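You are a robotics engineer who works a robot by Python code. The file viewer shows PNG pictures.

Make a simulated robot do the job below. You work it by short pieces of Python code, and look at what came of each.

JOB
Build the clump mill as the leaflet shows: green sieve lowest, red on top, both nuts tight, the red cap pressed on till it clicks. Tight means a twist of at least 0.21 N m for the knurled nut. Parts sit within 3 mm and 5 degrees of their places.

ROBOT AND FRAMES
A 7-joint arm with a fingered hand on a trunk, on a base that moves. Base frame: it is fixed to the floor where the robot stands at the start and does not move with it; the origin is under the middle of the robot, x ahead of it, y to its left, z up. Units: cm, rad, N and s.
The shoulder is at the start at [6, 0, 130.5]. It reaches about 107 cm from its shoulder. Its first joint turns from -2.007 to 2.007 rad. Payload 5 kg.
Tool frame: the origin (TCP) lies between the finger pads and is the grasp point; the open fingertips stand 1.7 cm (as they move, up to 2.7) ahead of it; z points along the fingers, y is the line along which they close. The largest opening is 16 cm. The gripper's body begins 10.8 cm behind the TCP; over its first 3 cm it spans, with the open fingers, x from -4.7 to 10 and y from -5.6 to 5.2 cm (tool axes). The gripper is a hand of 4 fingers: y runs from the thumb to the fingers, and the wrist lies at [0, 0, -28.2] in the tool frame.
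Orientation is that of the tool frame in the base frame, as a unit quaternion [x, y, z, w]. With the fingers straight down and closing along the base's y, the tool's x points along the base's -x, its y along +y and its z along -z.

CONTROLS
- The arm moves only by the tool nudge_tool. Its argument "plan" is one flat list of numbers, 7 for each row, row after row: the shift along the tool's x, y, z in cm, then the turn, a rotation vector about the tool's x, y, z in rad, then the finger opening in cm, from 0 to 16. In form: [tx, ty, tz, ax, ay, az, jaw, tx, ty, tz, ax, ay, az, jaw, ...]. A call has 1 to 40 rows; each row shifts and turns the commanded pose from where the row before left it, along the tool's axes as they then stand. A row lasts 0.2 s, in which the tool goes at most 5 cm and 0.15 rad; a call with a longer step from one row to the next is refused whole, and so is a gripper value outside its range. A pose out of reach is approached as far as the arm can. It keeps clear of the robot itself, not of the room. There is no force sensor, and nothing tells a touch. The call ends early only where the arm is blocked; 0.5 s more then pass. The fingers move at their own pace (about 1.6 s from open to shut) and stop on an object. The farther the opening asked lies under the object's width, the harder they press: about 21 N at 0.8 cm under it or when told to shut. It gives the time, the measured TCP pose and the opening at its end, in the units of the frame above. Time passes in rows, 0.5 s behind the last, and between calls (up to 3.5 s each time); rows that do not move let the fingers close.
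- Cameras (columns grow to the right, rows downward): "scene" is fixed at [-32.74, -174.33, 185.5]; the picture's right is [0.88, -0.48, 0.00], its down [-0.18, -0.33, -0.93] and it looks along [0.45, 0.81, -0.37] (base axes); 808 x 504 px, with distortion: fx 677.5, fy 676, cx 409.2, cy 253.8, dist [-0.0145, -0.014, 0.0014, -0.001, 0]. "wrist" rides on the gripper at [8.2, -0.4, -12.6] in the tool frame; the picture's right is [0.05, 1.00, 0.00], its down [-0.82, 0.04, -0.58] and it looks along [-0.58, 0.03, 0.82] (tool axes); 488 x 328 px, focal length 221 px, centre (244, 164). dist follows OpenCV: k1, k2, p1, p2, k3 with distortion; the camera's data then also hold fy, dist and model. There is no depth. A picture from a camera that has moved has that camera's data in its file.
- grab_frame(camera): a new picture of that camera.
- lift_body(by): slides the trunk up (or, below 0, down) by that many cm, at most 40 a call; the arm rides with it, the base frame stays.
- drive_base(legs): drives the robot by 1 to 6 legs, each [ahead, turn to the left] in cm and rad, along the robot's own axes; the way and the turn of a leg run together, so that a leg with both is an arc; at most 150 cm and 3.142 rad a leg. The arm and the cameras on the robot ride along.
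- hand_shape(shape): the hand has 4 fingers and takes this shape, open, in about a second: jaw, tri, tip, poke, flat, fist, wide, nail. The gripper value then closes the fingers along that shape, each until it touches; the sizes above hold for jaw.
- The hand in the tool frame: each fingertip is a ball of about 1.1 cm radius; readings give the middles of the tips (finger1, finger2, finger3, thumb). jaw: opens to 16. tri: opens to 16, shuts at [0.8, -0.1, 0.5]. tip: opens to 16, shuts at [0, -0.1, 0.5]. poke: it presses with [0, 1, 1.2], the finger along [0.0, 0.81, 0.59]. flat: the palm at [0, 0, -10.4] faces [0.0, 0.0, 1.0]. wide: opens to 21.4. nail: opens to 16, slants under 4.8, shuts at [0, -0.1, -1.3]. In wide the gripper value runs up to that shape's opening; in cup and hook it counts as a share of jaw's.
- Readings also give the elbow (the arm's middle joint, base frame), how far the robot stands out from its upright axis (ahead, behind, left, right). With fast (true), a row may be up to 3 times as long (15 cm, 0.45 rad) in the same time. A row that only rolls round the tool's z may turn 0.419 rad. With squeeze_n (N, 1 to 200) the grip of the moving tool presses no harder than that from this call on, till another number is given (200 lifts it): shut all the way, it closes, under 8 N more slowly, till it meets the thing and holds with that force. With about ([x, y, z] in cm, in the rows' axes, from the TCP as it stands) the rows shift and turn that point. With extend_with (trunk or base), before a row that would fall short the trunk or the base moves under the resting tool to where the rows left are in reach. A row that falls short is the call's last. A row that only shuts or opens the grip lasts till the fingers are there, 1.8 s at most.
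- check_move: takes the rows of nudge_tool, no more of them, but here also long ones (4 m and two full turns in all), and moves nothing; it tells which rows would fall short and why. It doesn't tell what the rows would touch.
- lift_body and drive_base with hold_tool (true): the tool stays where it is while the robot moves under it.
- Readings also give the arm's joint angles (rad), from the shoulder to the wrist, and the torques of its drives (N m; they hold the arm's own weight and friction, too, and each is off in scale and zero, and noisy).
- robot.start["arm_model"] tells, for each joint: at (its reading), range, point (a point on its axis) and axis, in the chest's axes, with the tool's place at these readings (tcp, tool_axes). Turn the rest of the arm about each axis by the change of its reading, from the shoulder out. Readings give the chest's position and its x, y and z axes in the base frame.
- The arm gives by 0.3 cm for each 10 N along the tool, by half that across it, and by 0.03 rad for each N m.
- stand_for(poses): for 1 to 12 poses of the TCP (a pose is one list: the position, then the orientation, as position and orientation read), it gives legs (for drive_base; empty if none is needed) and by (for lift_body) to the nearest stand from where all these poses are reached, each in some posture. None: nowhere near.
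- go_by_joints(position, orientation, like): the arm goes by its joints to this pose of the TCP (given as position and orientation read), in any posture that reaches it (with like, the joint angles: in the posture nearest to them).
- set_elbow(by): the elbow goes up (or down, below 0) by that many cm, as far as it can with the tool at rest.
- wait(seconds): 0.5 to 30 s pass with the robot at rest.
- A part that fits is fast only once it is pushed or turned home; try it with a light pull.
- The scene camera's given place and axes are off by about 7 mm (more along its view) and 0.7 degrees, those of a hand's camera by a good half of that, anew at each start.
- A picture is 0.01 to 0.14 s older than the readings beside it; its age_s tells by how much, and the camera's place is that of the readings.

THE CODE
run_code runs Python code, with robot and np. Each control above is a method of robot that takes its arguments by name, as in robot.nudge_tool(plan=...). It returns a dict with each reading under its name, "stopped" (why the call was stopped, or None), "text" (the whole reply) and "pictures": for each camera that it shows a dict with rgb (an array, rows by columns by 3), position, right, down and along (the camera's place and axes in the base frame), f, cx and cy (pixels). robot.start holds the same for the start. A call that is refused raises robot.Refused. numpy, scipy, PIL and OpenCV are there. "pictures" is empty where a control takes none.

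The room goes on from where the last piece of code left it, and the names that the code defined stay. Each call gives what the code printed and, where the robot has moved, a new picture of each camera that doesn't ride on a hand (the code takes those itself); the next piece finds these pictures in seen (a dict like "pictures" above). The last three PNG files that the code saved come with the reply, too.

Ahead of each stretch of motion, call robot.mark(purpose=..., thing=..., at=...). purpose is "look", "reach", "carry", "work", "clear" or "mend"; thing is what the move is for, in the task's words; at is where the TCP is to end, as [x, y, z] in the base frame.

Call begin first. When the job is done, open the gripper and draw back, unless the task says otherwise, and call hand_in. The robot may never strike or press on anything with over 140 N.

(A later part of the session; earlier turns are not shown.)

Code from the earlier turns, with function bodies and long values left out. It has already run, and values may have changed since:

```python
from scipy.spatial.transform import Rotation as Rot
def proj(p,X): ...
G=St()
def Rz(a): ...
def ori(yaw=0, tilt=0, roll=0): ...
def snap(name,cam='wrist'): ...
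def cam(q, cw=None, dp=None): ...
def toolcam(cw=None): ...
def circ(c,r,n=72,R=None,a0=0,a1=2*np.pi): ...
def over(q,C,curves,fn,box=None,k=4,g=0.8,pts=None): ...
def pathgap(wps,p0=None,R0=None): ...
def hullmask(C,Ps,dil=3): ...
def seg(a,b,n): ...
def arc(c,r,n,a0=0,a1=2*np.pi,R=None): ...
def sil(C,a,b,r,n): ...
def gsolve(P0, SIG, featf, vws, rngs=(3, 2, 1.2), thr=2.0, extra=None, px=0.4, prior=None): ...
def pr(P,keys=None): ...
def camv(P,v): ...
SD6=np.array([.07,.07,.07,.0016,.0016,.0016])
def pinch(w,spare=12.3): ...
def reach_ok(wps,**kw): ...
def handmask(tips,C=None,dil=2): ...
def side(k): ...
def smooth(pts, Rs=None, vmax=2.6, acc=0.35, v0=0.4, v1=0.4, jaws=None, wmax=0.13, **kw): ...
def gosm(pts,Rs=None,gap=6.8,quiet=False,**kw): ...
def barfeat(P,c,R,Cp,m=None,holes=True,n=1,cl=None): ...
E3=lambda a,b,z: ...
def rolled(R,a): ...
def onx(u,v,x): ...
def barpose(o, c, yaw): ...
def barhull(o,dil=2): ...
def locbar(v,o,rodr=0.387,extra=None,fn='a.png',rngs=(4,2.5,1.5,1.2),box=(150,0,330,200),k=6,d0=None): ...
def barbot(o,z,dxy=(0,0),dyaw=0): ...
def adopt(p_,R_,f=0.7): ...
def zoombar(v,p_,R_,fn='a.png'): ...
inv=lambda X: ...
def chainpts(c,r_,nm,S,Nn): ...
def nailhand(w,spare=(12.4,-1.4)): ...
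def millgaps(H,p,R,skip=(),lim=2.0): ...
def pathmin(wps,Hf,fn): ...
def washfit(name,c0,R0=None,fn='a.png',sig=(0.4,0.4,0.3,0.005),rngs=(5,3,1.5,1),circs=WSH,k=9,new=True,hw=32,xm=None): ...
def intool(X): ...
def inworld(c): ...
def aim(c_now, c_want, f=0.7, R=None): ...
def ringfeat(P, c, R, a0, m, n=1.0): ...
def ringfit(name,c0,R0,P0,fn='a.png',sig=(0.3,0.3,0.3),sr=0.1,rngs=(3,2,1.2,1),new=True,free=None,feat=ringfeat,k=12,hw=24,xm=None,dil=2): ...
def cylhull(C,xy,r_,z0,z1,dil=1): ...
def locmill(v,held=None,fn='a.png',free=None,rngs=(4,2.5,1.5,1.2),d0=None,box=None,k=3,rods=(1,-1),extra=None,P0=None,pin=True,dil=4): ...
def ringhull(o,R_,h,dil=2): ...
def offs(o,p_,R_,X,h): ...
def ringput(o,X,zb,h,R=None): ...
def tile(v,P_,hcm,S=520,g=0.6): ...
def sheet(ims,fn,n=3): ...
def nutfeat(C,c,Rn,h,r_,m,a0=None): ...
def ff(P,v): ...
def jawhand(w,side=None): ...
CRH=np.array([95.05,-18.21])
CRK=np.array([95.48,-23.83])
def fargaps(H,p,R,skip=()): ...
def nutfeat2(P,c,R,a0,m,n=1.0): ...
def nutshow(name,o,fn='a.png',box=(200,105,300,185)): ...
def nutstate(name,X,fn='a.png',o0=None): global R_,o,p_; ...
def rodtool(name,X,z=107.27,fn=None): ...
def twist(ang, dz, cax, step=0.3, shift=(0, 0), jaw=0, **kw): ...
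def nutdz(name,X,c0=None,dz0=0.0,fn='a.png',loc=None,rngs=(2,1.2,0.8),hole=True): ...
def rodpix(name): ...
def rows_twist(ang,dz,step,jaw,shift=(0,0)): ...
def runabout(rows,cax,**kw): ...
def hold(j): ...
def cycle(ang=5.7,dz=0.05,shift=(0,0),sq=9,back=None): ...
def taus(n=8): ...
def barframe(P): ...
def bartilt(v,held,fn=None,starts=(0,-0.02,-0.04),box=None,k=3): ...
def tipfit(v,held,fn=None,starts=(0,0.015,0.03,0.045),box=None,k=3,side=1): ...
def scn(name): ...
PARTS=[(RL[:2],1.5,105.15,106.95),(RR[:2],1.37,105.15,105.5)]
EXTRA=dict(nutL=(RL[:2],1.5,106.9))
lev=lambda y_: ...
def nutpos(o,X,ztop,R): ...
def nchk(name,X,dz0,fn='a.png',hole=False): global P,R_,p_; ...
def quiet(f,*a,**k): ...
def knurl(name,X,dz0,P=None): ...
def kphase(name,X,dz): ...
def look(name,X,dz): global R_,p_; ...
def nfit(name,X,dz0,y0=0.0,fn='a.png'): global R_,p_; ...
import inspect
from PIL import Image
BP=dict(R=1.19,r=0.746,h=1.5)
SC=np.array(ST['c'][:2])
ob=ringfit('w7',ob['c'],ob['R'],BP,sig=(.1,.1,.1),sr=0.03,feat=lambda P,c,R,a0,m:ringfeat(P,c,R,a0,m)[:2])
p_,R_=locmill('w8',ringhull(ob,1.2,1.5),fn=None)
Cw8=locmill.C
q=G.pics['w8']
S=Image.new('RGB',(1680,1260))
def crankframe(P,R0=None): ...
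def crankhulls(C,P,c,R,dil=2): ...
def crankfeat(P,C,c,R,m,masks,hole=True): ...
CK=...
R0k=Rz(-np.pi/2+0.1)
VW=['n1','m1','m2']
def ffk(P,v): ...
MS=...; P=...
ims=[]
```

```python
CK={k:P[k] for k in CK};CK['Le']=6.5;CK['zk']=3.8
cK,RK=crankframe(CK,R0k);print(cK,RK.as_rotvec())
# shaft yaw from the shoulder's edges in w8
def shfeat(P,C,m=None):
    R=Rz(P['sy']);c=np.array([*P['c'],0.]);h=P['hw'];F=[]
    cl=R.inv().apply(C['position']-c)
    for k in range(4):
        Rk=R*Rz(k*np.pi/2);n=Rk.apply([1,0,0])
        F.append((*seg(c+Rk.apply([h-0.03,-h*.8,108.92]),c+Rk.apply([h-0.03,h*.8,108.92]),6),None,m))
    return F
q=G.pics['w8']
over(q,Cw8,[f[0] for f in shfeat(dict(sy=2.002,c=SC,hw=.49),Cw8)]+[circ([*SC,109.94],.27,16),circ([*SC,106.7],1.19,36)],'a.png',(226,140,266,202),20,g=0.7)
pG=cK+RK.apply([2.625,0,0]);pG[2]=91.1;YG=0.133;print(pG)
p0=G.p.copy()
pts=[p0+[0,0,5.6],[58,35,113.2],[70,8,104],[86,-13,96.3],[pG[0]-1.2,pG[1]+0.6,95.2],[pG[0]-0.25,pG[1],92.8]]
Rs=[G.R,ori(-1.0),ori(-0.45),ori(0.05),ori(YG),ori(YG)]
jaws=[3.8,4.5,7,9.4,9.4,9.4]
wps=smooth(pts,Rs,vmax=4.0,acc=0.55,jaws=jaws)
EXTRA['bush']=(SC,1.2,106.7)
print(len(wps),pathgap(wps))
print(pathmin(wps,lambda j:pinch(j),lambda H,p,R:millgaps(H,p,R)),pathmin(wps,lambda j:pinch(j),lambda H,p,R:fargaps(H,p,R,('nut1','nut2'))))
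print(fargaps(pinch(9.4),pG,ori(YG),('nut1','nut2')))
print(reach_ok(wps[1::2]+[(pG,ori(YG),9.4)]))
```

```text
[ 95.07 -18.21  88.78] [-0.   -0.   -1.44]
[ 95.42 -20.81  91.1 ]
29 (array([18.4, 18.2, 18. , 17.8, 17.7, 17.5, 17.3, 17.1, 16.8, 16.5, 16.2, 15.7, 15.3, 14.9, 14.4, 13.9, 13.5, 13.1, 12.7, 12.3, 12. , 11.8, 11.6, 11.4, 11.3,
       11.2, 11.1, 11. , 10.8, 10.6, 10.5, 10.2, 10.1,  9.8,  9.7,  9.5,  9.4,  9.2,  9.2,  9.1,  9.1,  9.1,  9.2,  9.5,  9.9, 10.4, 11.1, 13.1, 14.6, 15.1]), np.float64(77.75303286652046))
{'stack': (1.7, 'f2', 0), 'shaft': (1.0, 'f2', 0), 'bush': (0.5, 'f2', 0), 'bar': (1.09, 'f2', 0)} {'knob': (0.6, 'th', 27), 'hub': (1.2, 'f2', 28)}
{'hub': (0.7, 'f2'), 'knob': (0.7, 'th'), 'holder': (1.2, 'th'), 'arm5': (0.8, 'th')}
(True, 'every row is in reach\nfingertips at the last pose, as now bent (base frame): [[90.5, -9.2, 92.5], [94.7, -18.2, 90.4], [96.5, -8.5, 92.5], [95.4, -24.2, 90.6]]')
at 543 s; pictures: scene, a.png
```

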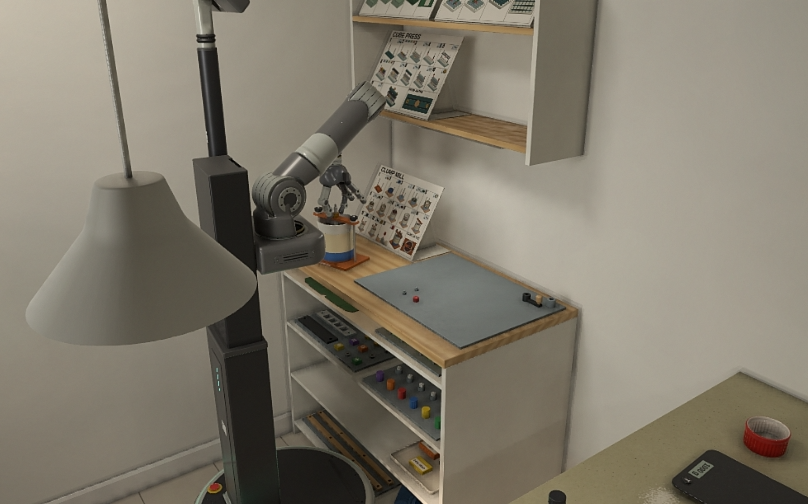

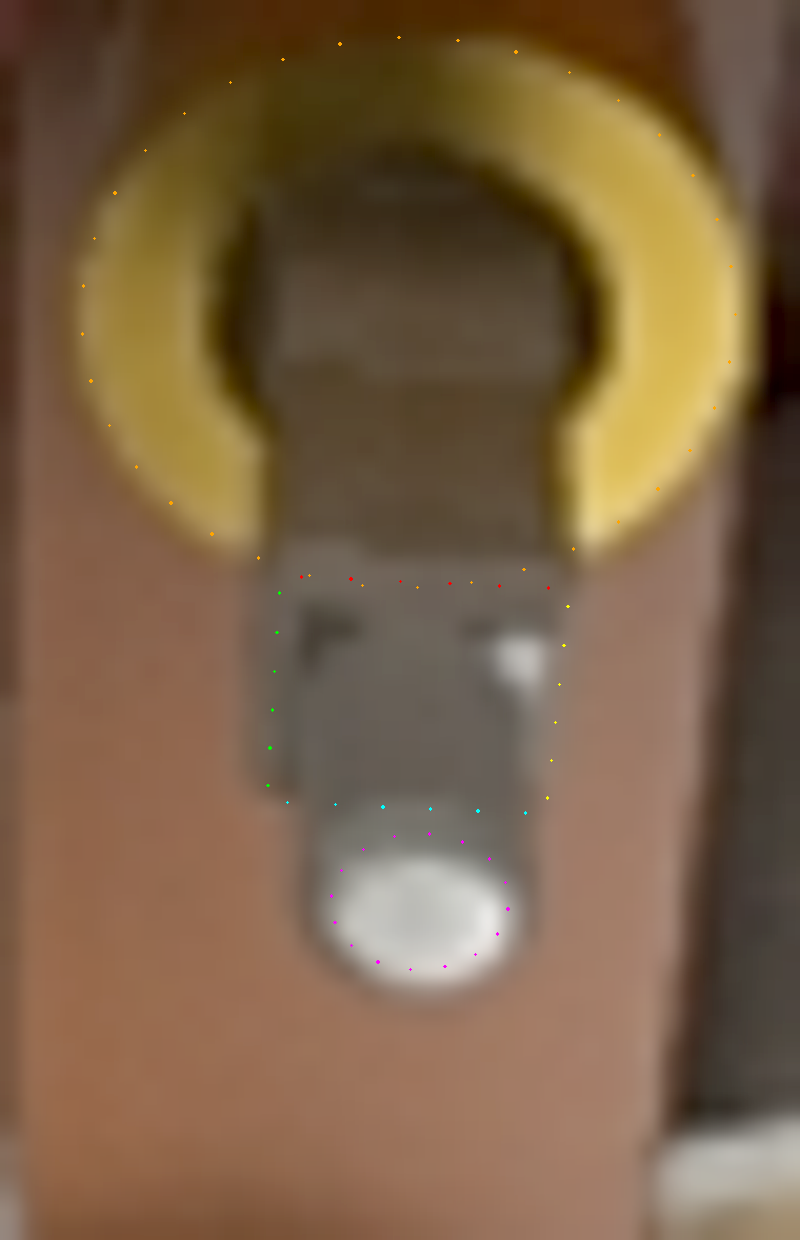

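```python
robot.mark(purpose='reach',thing='crank',at=[float(x) for x in pG])
r=gosm(pts,Rs,vmax=4.0,acc=0.55,jaws=jaws)
def ckfit(name,c0,R0,fn='a.png',sig=(.3,.3,.15),sr=(.01,.01,.03),rngs=(4,3,2,1.2),new=True,hole=True,xm=None,free=None):
    q=snap(name) if new else G.pics[name];T=toolcam();m=handmask(q['tips'],dil=2)
    if xm is not None: m=m|xm
    cl=R0.inv().apply(T['position']-c0);crankfeat.a0=np.arctan2(cl[1],cl[0]);crankfeat.s=np.sign(cl[1])
    P=dict(CK,c=np.array(c0,float),rv=np.zeros(3));P0=dict(P)
    for it in range(2):
        ms=crankhulls(T,P,*crankframe(P,R0))
        ff=lambda P,v:(T,crankfeat(P,T,*crankframe(P,R0),m,ms,hole))
        P=gsolve({k:v for k,v in P.items() if k[0]!='_'},dict(c=np.array(sig),rv=np.array(sr),**(free or {})),ff,[name],rngs=rngs if it==0 else (1.5,1.2),prior=dict(c=P0['c'],rv=np.zeros(3)))
    c,R=crankframe(P,R0);o=dict(c=c,R=R,axis=R.apply([0,0,1]),P=P,hull=np.any(crankhulls(T,P,c,R),axis=0))
    print(name,'n',P['_n'],'rms',round(P['_rms'],2),'hub bottom',c.round(3).tolist(),'axis',o['axis'].round(3).tolist(),'arm',R.apply([1,0,0]).round(3).tolist(),'sd',P['_sd']['c'].round(3).tolist(),P['_sd']['rv'].round(3).tolist())
    u,v=proj(T,(c+R.apply([2.6,0,1.2]))[None])[0]
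    if fn: over(q,T,[f[0] for f in ff(P,0)[1]],fn,(int(u-80),int(max(0,v-50)),int(u+80),int(v+50)),9,g=0.6,pts=P['_pts'][name])
    return o
Rt=Rot.from_quat(G.last['orientation']).inv()
ok_=ckfit('k1',intool(cK),Rt*RK)
print(inworld(ok_['c']),G.pics['k1']['tips'])
```

```text
29 rows, shelf 9.1
t 549.6 pos [94.83, -21.05, 92.61] err [-0.34 -0.24 -0.19] rerr [0.002, -0.002, -0.011] grip 9.39 stopped None
  q [0.469, 1.522, 0.829, 0.501, -1.319, 1.529, -2.229] tau [1.6, -40.34, 5.61, -7.07, -0.07, 0.16, -0.07] elbow [56.95, -14.71, 129.32] chest [14.95, 0.02, 130.16]
k1 n 114 rms 0.42 hub bottom [-0.574, 2.709, 3.857] axis [0.005, 0.008, -1.0] arm [-0.015, -1.0, -0.008] sd [0.02, 0.013, 0.026] [0.006, 0.006, 0.005]
[ 95.08 -18.28  88.76] [[2.97, 12.31, -1.49], [-0.02, 5.65, 0.69], [-3.0, 12.46, -1.5], [-0.04, -5.98, 0.33]]
at 550 s; pictures: scene, a.png
```

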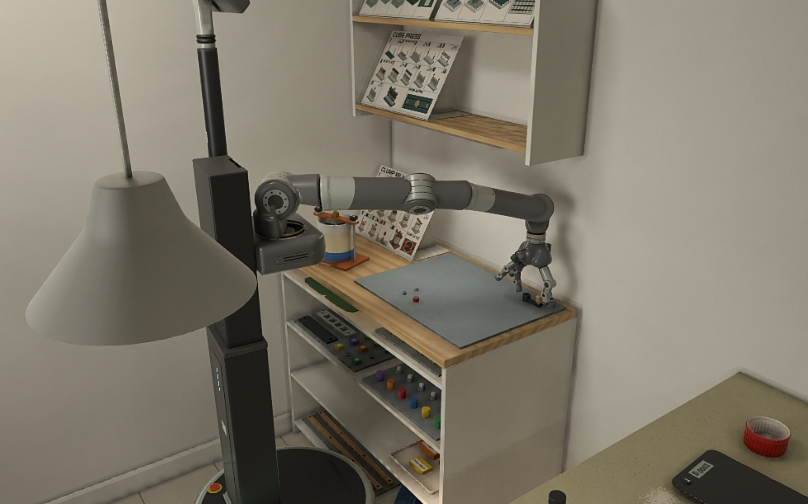

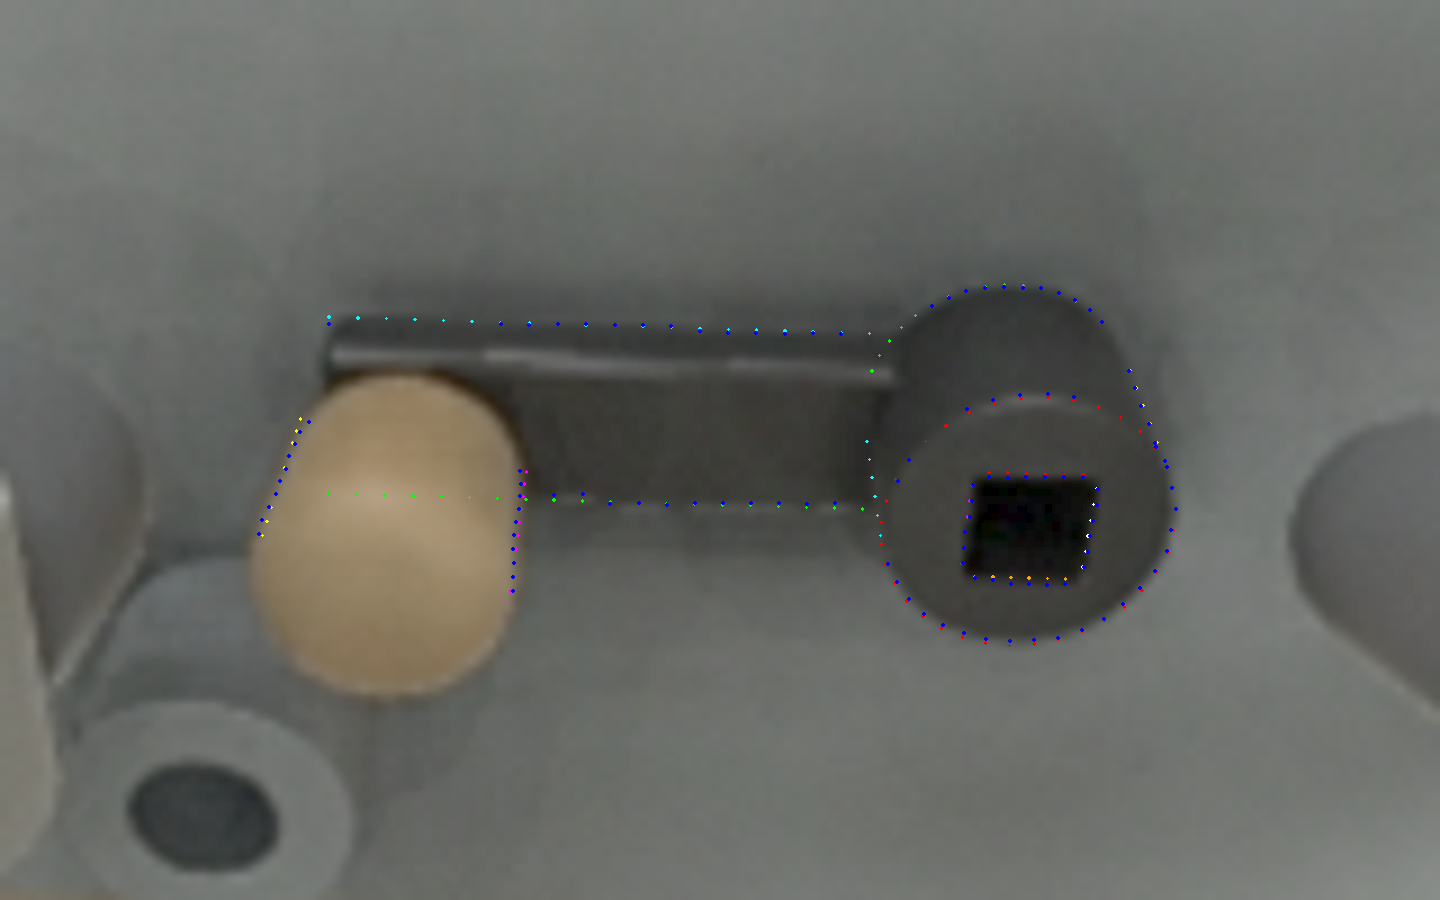

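```python
rows=[[-0.3,0.05,0.3,0,0,-0.007,9.3],[-0.22,0.05,0.5,0,0,-0.008,9.1],[-0.05,0,0.45,0,0,0,8.9],[0,0,0.2,0,0,0,8.7]]
print(robot.check_move(plan=[float(v) for x in rows for v in x])['text'])
r=runabout(rows,(0,0))
ok_=ckfit('k2',np.array([0,2.6,2.4]),Rz(0.015)*ok_['R'])
print(inworld(ok_['c']),G.pics['k2']['tips'])
```

```text
every row is in reach
fingertips at the last pose, as now bent (base frame): [[90.7, -9.1, 92.8], [94.6, -15.3, 90.6], [96.6, -8.3, 92.8], [96.2, -26.9, 90.9]]
t 550.8 pos [95.37, -20.78, 91.26] err [-0.35 -0.14 -0.09] rerr [0.004, 0.002, -0.01] grip 8.75 stopped None
  q [0.403, 1.597, 0.819, 0.33, -1.314, 1.58, -2.33] tau [0.58, -40.69, 3.53, -7.16, 0.06, 0.13, 0.12] elbow [57.67, -12.47, 126.71] chest [14.94, 0.02, 130.16]
k2 n 105 rms 0.36 hub bottom [-0.071, 2.697, 2.457] axis [0.007, 0.007, -1.0] arm [-0.002, -1.0, -0.007] sd [0.019, 0.013, 0.024] [0.005, 0.006, 0.005]
[ 95.06 -18.09  88.81] [[3.02, 12.45, -1.4], [-0.02, 5.32, 0.57], [-3.02, 12.46, -1.39], [-0.01, -5.65, 0.37]]
at 551 s; pictures: scene, a.png
```

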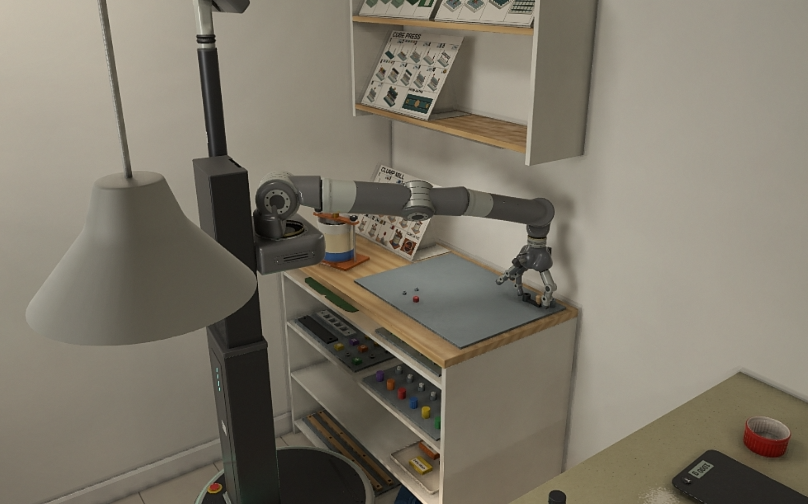

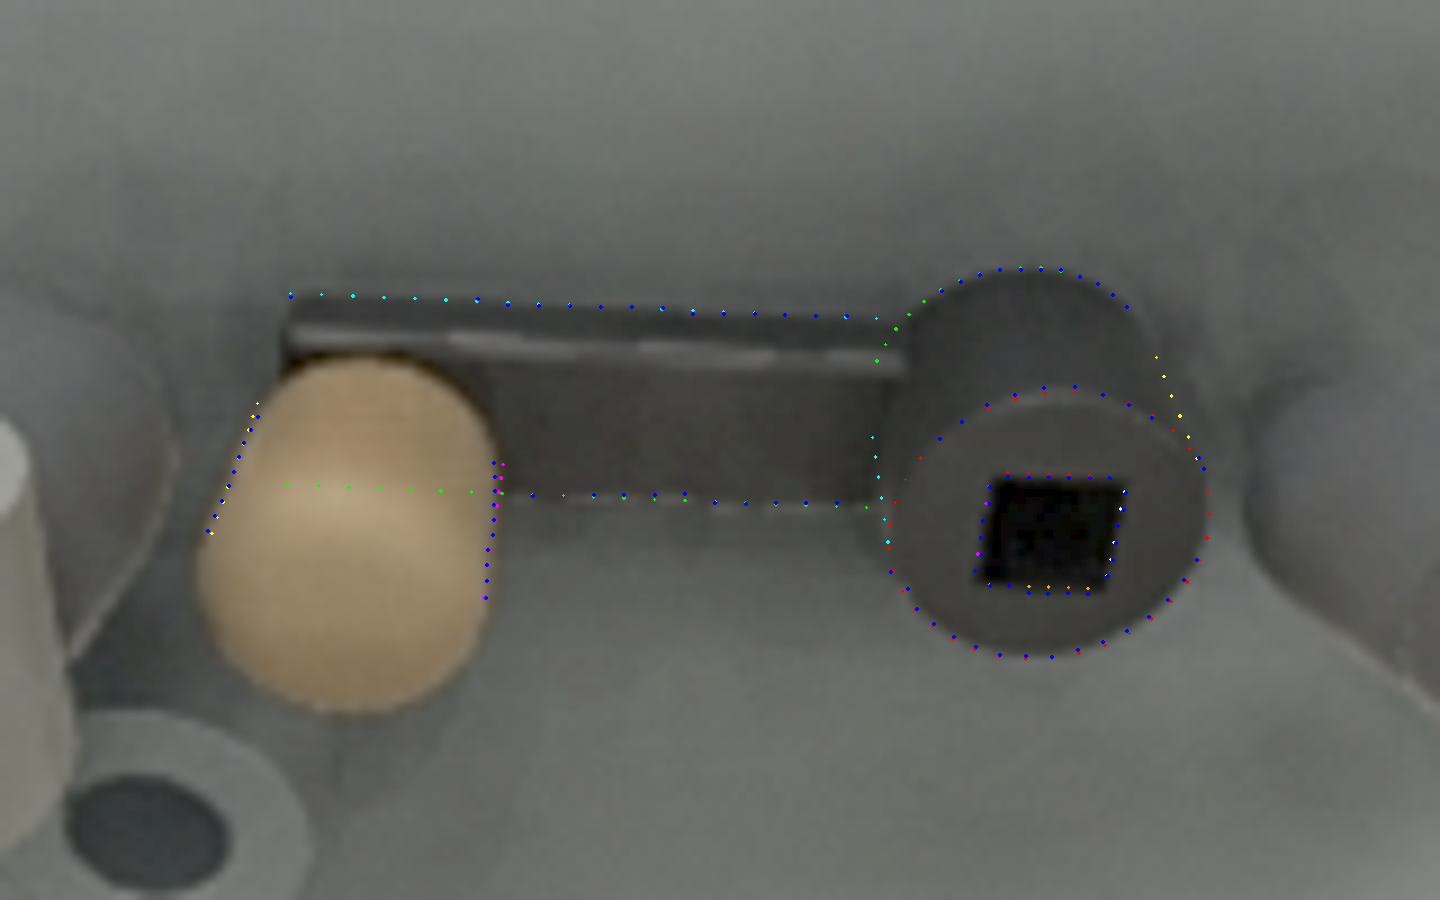

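```python
r=runabout([[-0.06,0.08,0.06,0,0,0,8.4]]+hold(0),(0,0),squeeze_n=8)
ok_=ckfit('k3',np.array([0,2.65,2.4]),ok_['R'],fn='b.png',sr=(.03,.02,.03));print(G.pics['k3']['tips'])
assert 7.0<r['grip_width']<8.2
robot.mark(purpose='carry',thing='crank',at=[56.35,42.5,109.1])
r=runabout([[0.1,0,-0.4,0,0,0,0],[0.2,0,-0.8,0,0,0,0],[0.2,0,-0.8,0,0,0,0]],(0,0))
ok_=ckfit('k4',ok_['c'],ok_['R'],sr=(.08,.03,.03));print(inworld(ok_['c']),G.pics['k4']['tips'])
```

```text
t 552.3 pos [95.42, -20.73, 91.27] err [-0.35 -0.18 -0.02] rerr [0.004, -0.002, -0.012] grip 7.28 stopped None
  q [0.398, 1.599, 0.817, 0.321, -1.314, 1.583, -2.332] tau [0.27, -40.41, 4.14, -6.87, 0.02, 0.16, 0.17] elbow [57.32, -12.09, 126.57] chest [14.93, 0.01, 130.16]
k3 n 88 rms 0.32 hub bottom [0.034, 2.531, 2.373] axis [0.006, 0.018, -1.0] arm [0.003, -1.0, -0.018] sd [0.022, 0.019, 0.032] [0.007, 0.009, 0.006]
[[2.94, 11.15, -0.38], [-0.02, 4.61, 0.64], [-2.97, 11.37, -0.64], [0.04, -4.97, 0.43]]
t 553.4 pos [94.94, -20.94, 93.26] err [-0.33 -0.32 -0.03] rerr [0.004, -0.002, -0.012] grip 7.29 stopped None
  q [0.466, 1.513, 0.819, 0.497, -1.307, 1.538, -2.25] tau [0.22, -40.05, 5.61, -7.68, 0.14, 0.19, 0.08] elbow [56.8, -14.7, 129.76] chest [14.94, 0.02, 130.16]
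k4 n 93 rms 0.29 hub bottom [0.039, 2.526, 2.344] axis [0.011, 0.018, -1.0] arm [0.004, -1.0, -0.018] sd [0.022, 0.018, 0.031] [0.007, 0.008, 0.005]
[ 94.56 -18.43  90.93] [[2.99, 9.34, 0.57], [-0.02, 4.61, 0.64], [-3.0, 9.82, 0.38], [0.04, -4.97, 0.43]]
at 553 s; pictures: scene, b.png, a.png
```

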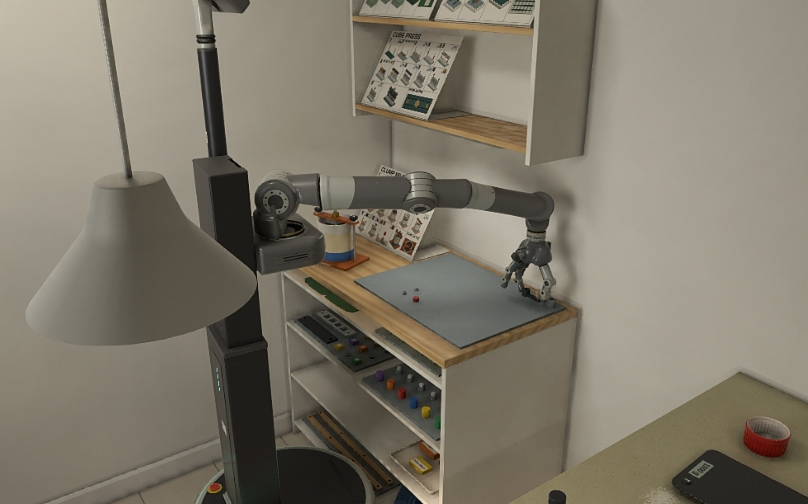

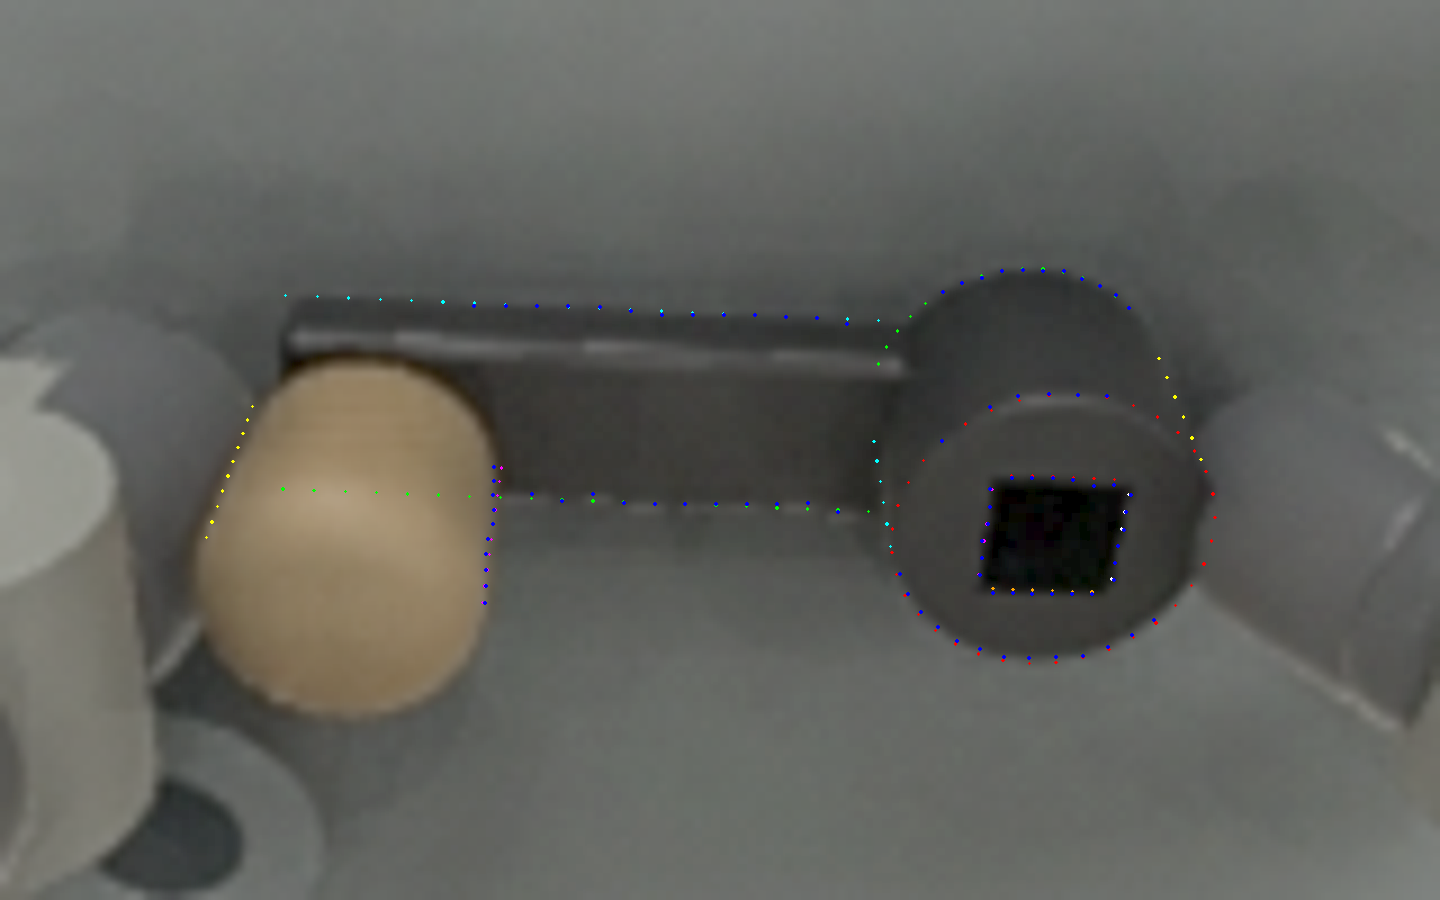

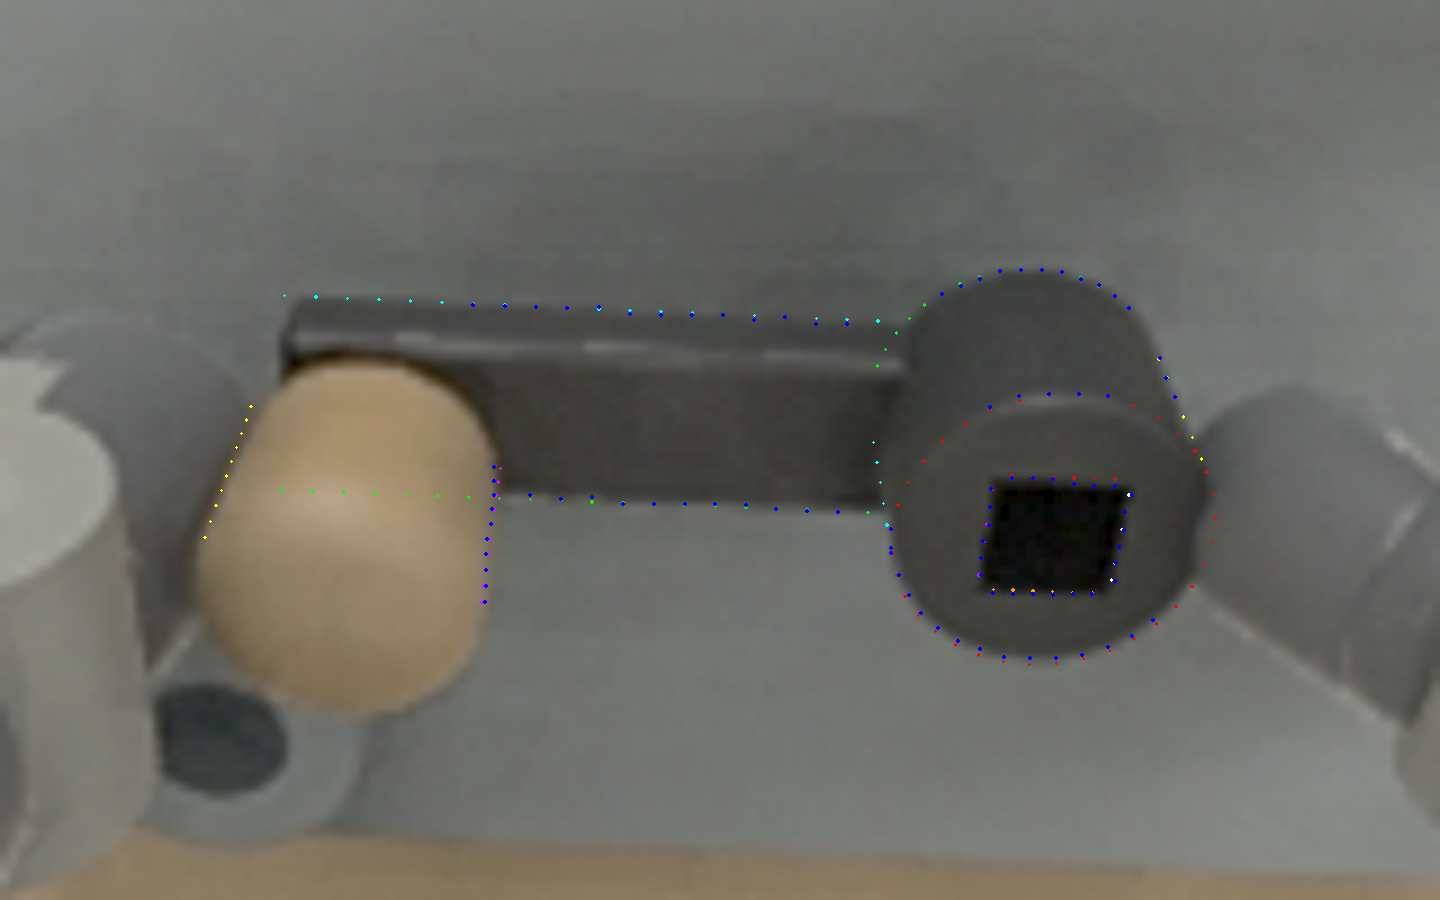

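```python
YK=2.01-np.pi/2+0.005;Rk_=ori(YK)
pT=np.array([*SC,110.95])-Rk_.apply(ok_['c'])-[0.18,0,0];print(pT)
p0=G.p.copy()
pts=[p0+[-1.5,0.5,2.2],[85,-12,96.8],[70,8,106],[59.5,30,114.4],[pT[0]+0.3,pT[1]-1.2,114.5],pT]
Rs=[G.R,ori(0.16),ori(0.27),ori(0.4),Rk_,Rk_]
wps=smooth(pts,Rs,vmax=3.8,acc=0.5)
print(len(wps),pathgap(wps)[0].min())
print(pathmin(wps,lambda j:pinch(7.4,9.4),lambda H,p,R:millgaps(H,p,R,lim=4)))
r=gosm(pts,Rs,vmax=3.8,acc=0.5)
ok_=ckfit('k5',ok_['c'],ok_['R'],sig=(.1,.1,.1),sr=(.05,.02,.02),rngs=(2,1.5,1.2))
PARTS.append((SC,1.2,105.2,106.7))
p_,R_=locmill('k5',ok_['hull'],fn='b.png')
offs(ok_,p_,R_,np.array([*SC,109.94]),0)
a=R_.apply(ok_['R'].apply([-1,0,0]));print('crank yaw',np.arctan2(a[1],a[0]))
```

```text
[ 56.16  42.62 113.29]
29 8.9
{'shaft': (2.1, 'f2', 28)}
29 rows, shelf 8.9
t 559.5 pos [56.37, 42.82, 113.25] err [ 0.21  0.2  -0.04] rerr [0.004, 0.001, -0.013] grip 7.29 stopped None
  q [-0.047, 0.883, 1.211, 1.737, -1.293, 1.4, -0.878] tau [0.76, -23.68, 11.47, -7.03, -0.08, -0.04, 0.29] elbow [51.35, 5.16, 153.95] chest [14.79, 0.06, 130.44]
k5 n 87 rms 0.28 hub bottom [-0.005, 2.534, 2.38] axis [-0.005, 0.02, -1.0] arm [0.002, -1.0, -0.02] sd [0.023, 0.017, 0.03] [0.008, 0.008, 0.005]
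loc n 196 rms 0.26 d [0.183, -0.021, -0.071, 0.004, -0.001, 0.001] sd [0.01, 0.012, 0.016, 0.001, 0.001, 0.001] {}
hole-rod in tool axes [-0.096, 0.137, -1.05] axis [-0.004, 0.011, 1.0] p-G.p [0.151, 0.093, 0.055]
crank yaw 2.001792278979609
at 560 s; pictures: scene, a.png, b.png
```

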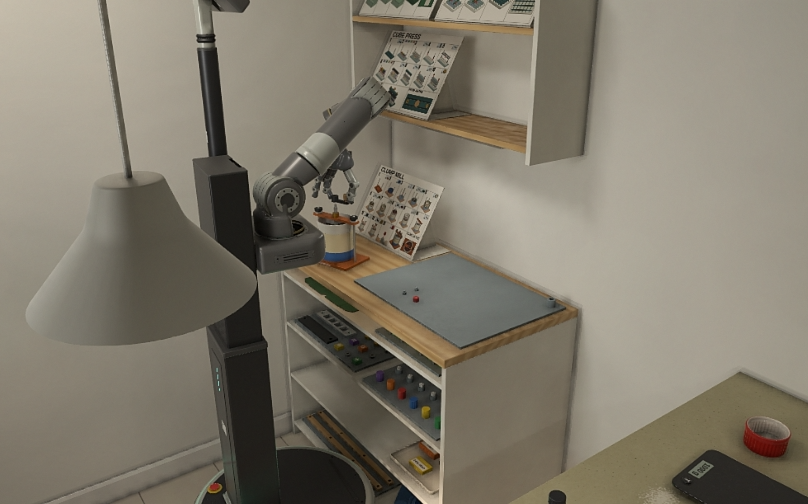

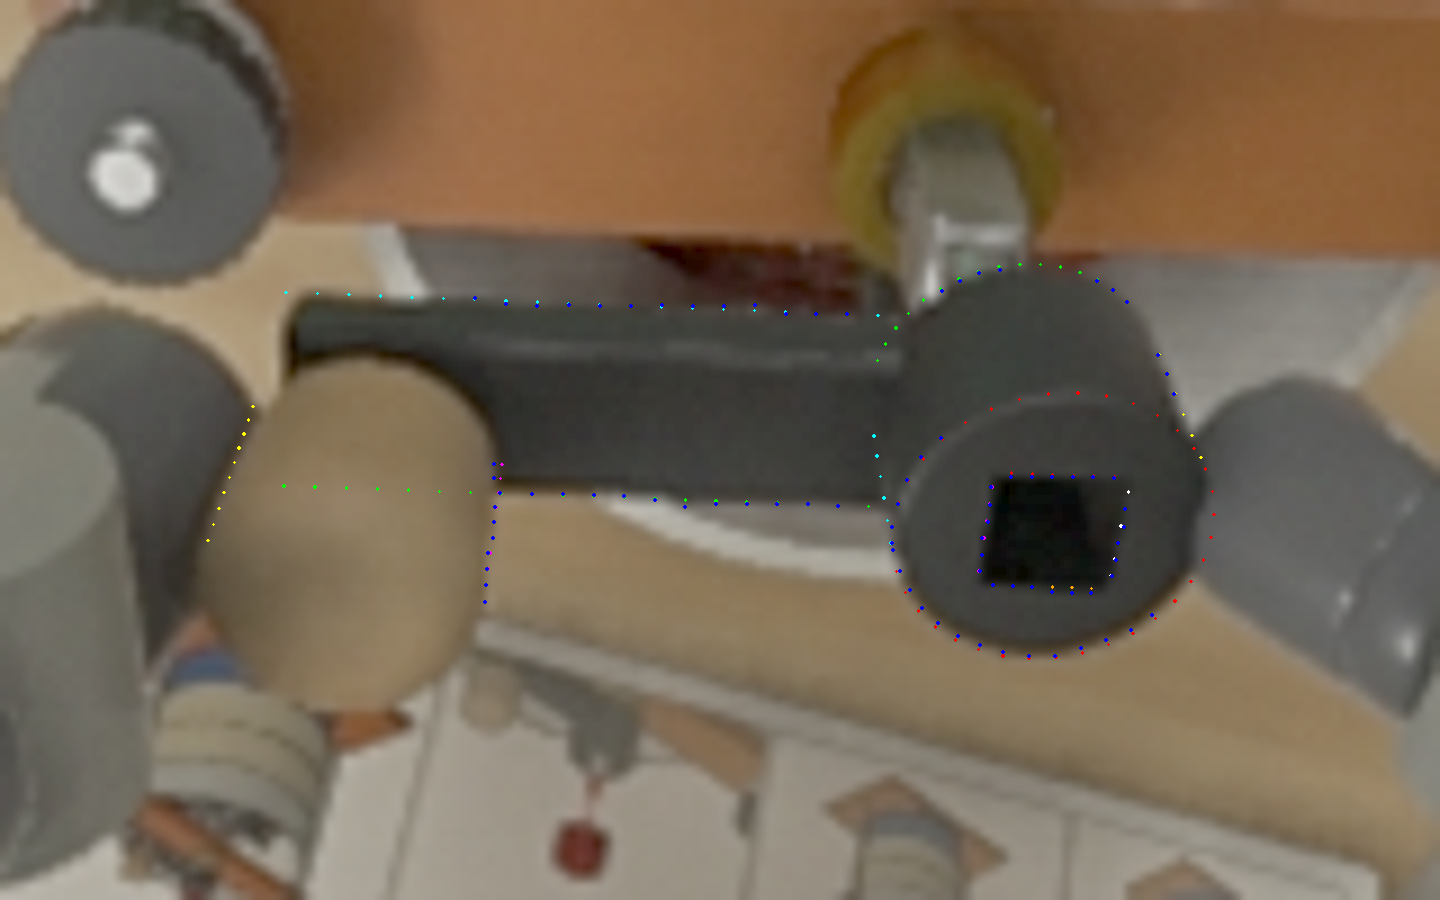

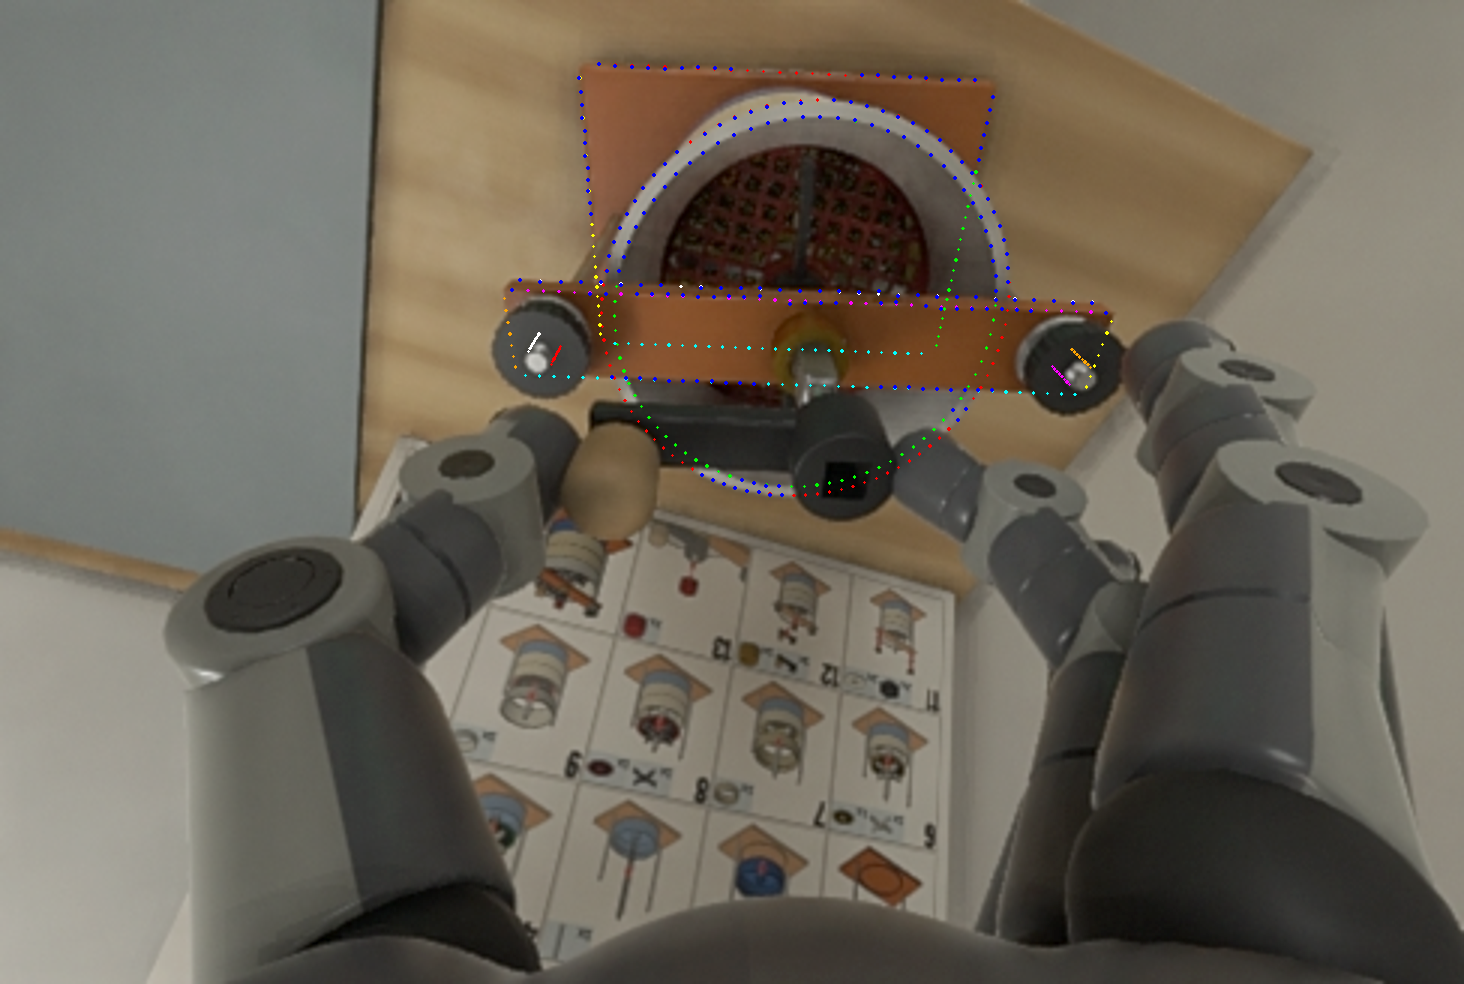

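```python
C=locmill.C;q=G.pics['k5']
R=Rz(2.002);c=np.array([*SC,0.])
cur=[np.linspace(c+R.apply([a*.49,b*.49,106.7]),c+R.apply([a*.49,b*.49,108.9]),10) for a in(-1,1) for b in(-1,1)]
im1=over(q,C,cur+[f[0] for f in shfeat(dict(sy=2.002,c=SC,hw=.49),C)]+[circ([*SC,106.7],1.19,36),circ([*SC,105.2],1.19,36)],None,(250,98,295,143),18,g=0.7)
im1.save('b.png')
src=inspect.getsource(crankfeat).replace("[0,0,P['h']]),W(Rk.apply([h,h*0.75,0])+[0,0,P['h']])","[0,0,P['h']+P['dh']]),W(Rk.apply([h,h*0.75,0])+[0,0,P['h']+P['dh']])")
exec(src);CK['dh']=0.08
for nm,c0 in(('k1',[-0.574,2.709,3.857]),('k2',[-0.07,2.697,2.457])):
    o=ckfit(nm,np.array(c0),Rot.from_matrix([[0,-1,0],[-1,0,0],[0,0,-1]]),fn=None,new=False,sig=(.1,.1,.06),sr=(.004,.004,.03),rngs=(2,1.5,1.2),free=dict(dh=.1,R=.03,rk=.03,L=.05,hs=.02,h=.05));print({k:round(o['P'][k],3) for k in('dh','R','rk','L','hs','h')})
```

```text
k1 n 116 rms 0.26 hub bottom [-0.586, 2.732, 3.882] axis [0.002, 0.001, -1.0] arm [-0.019, -1.0, -0.001] sd [0.03, 0.014, 0.049] [0.004, 0.004, 0.005]
{'dh': 0.114, 'R': 1.287, 'rk': 1.037, 'L': 5.538, 'hs': 0.549, 'h': 2.124}
k2 n 108 rms 0.26 hub bottom [-0.081, 2.72, 2.476] axis [0.002, 0.0, -1.0] arm [-0.005, -1.0, -0.0] sd [0.03, 0.014, 0.047] [0.004, 0.004, 0.005]
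{'dh': 0.089, 'R': 1.289, 'rk': 1.043, 'L': 5.534, 'hs': 0.549, 'h': 2.122}
at 560 s; pictures: b.png
```

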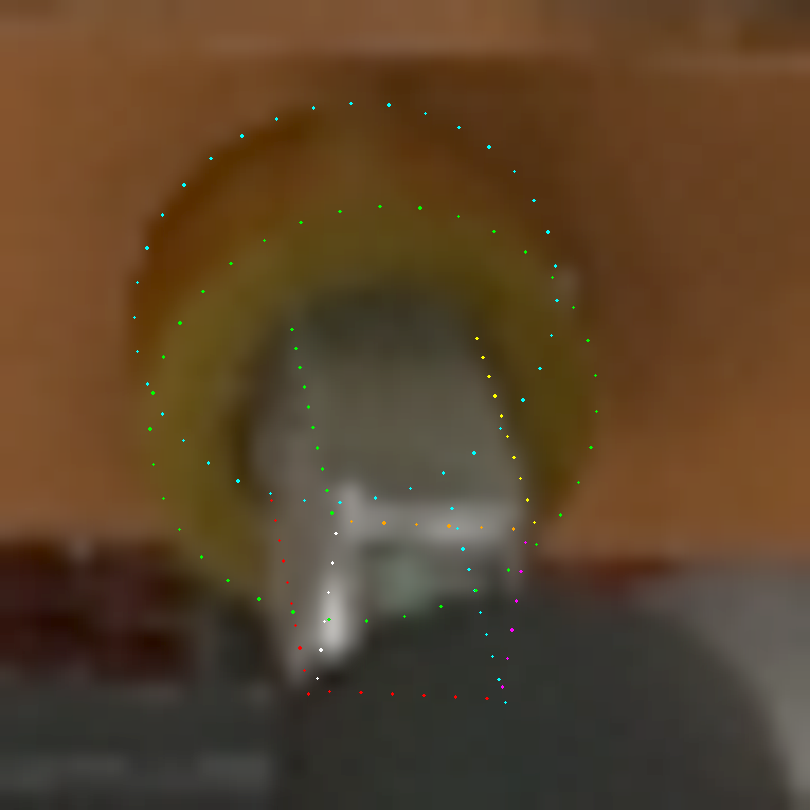

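```python
CK.update(dh=0.1,h=2.12,L=5.53,hs=0.548,R=1.288,rk=1.04)
ok_=ckfit('k5',ok_['c'],ok_['R'],sig=(.1,.1,.1),sr=(.05,.02,.02),rngs=(2,1.5,1.2),new=False,fn=None)
def ckoff(zt):
    B=p_+R_.apply(ok_['c']);d=R_.inv().apply(np.array([*SC,zt])-B);a=R_.apply(ok_['R'].apply([-1,0,0]))
    print('to go (tool)',d.round(3).tolist(),'axis',R_.apply(ok_['axis']).round(3).tolist(),'yaw',round(np.arctan2(a[1],a[0]),3));return d
d=ckoff(109.2)
r=runabout([[d[0]*.7,d[1]*.7,0.3,0,0,0,0],[d[0]*.3,d[1]*.3,0.4,0,0,0,0]]+[[0,0,(d[2]-0.7)/4,0,0,0,0]]*4,(0,0))
ok_=ckfit('k6',ok_['c'],ok_['R'],sig=(.1,.1,.1),sr=(.05,.02,.02),rngs=(2,1.5,1.2))
p_,R_=locmill('k6',ok_['hull'],fn=None);d=ckoff(108.94)
```

```text
k5 n 90 rms 0.22 hub bottom [-0.04, 2.551, 2.425] axis [0.0, 0.017, -1.0] arm [0.002, -1.0, -0.017] sd [0.022, 0.017, 0.03] [0.007, 0.007, 0.005]
to go (tool) [0.134, -0.16, 1.746] axis [-0.007, 0.006, 1.0] yaw 2.002
t 561.1 pos [56.31, 42.48, 111.5] err [ 0.2   0.07 -0.05] rerr [0.004, 0.001, -0.013] grip 7.29 stopped None
  q [-0.042, 0.911, 1.204, 1.758, -1.319, 1.372, -0.848] tau [-0.04, -24.69, 11.86, -7.24, -0.08, -0.04, 0.1] elbow [51.89, 5.17, 152.81] chest [14.84, 0.06, 130.37]
k6 n 94 rms 0.24 hub bottom [-0.036, 2.545, 2.418] axis [-0.0, 0.019, -1.0] arm [-0.0, -1.0, -0.019] sd [0.021, 0.016, 0.029] [0.007, 0.007, 0.005]
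loc n 173 rms 0.25 d [-0.067, -0.001, -0.027, 0.003, -0.001, 0.002] sd [0.009, 0.011, 0.014, 0.001, 0.001, 0.001] {}
to go (tool) [-0.019, 0.149, 0.126] axis [-0.008, 0.006, 1.0] yaw 2.002
at 561 s; pictures: scene, a.png
```

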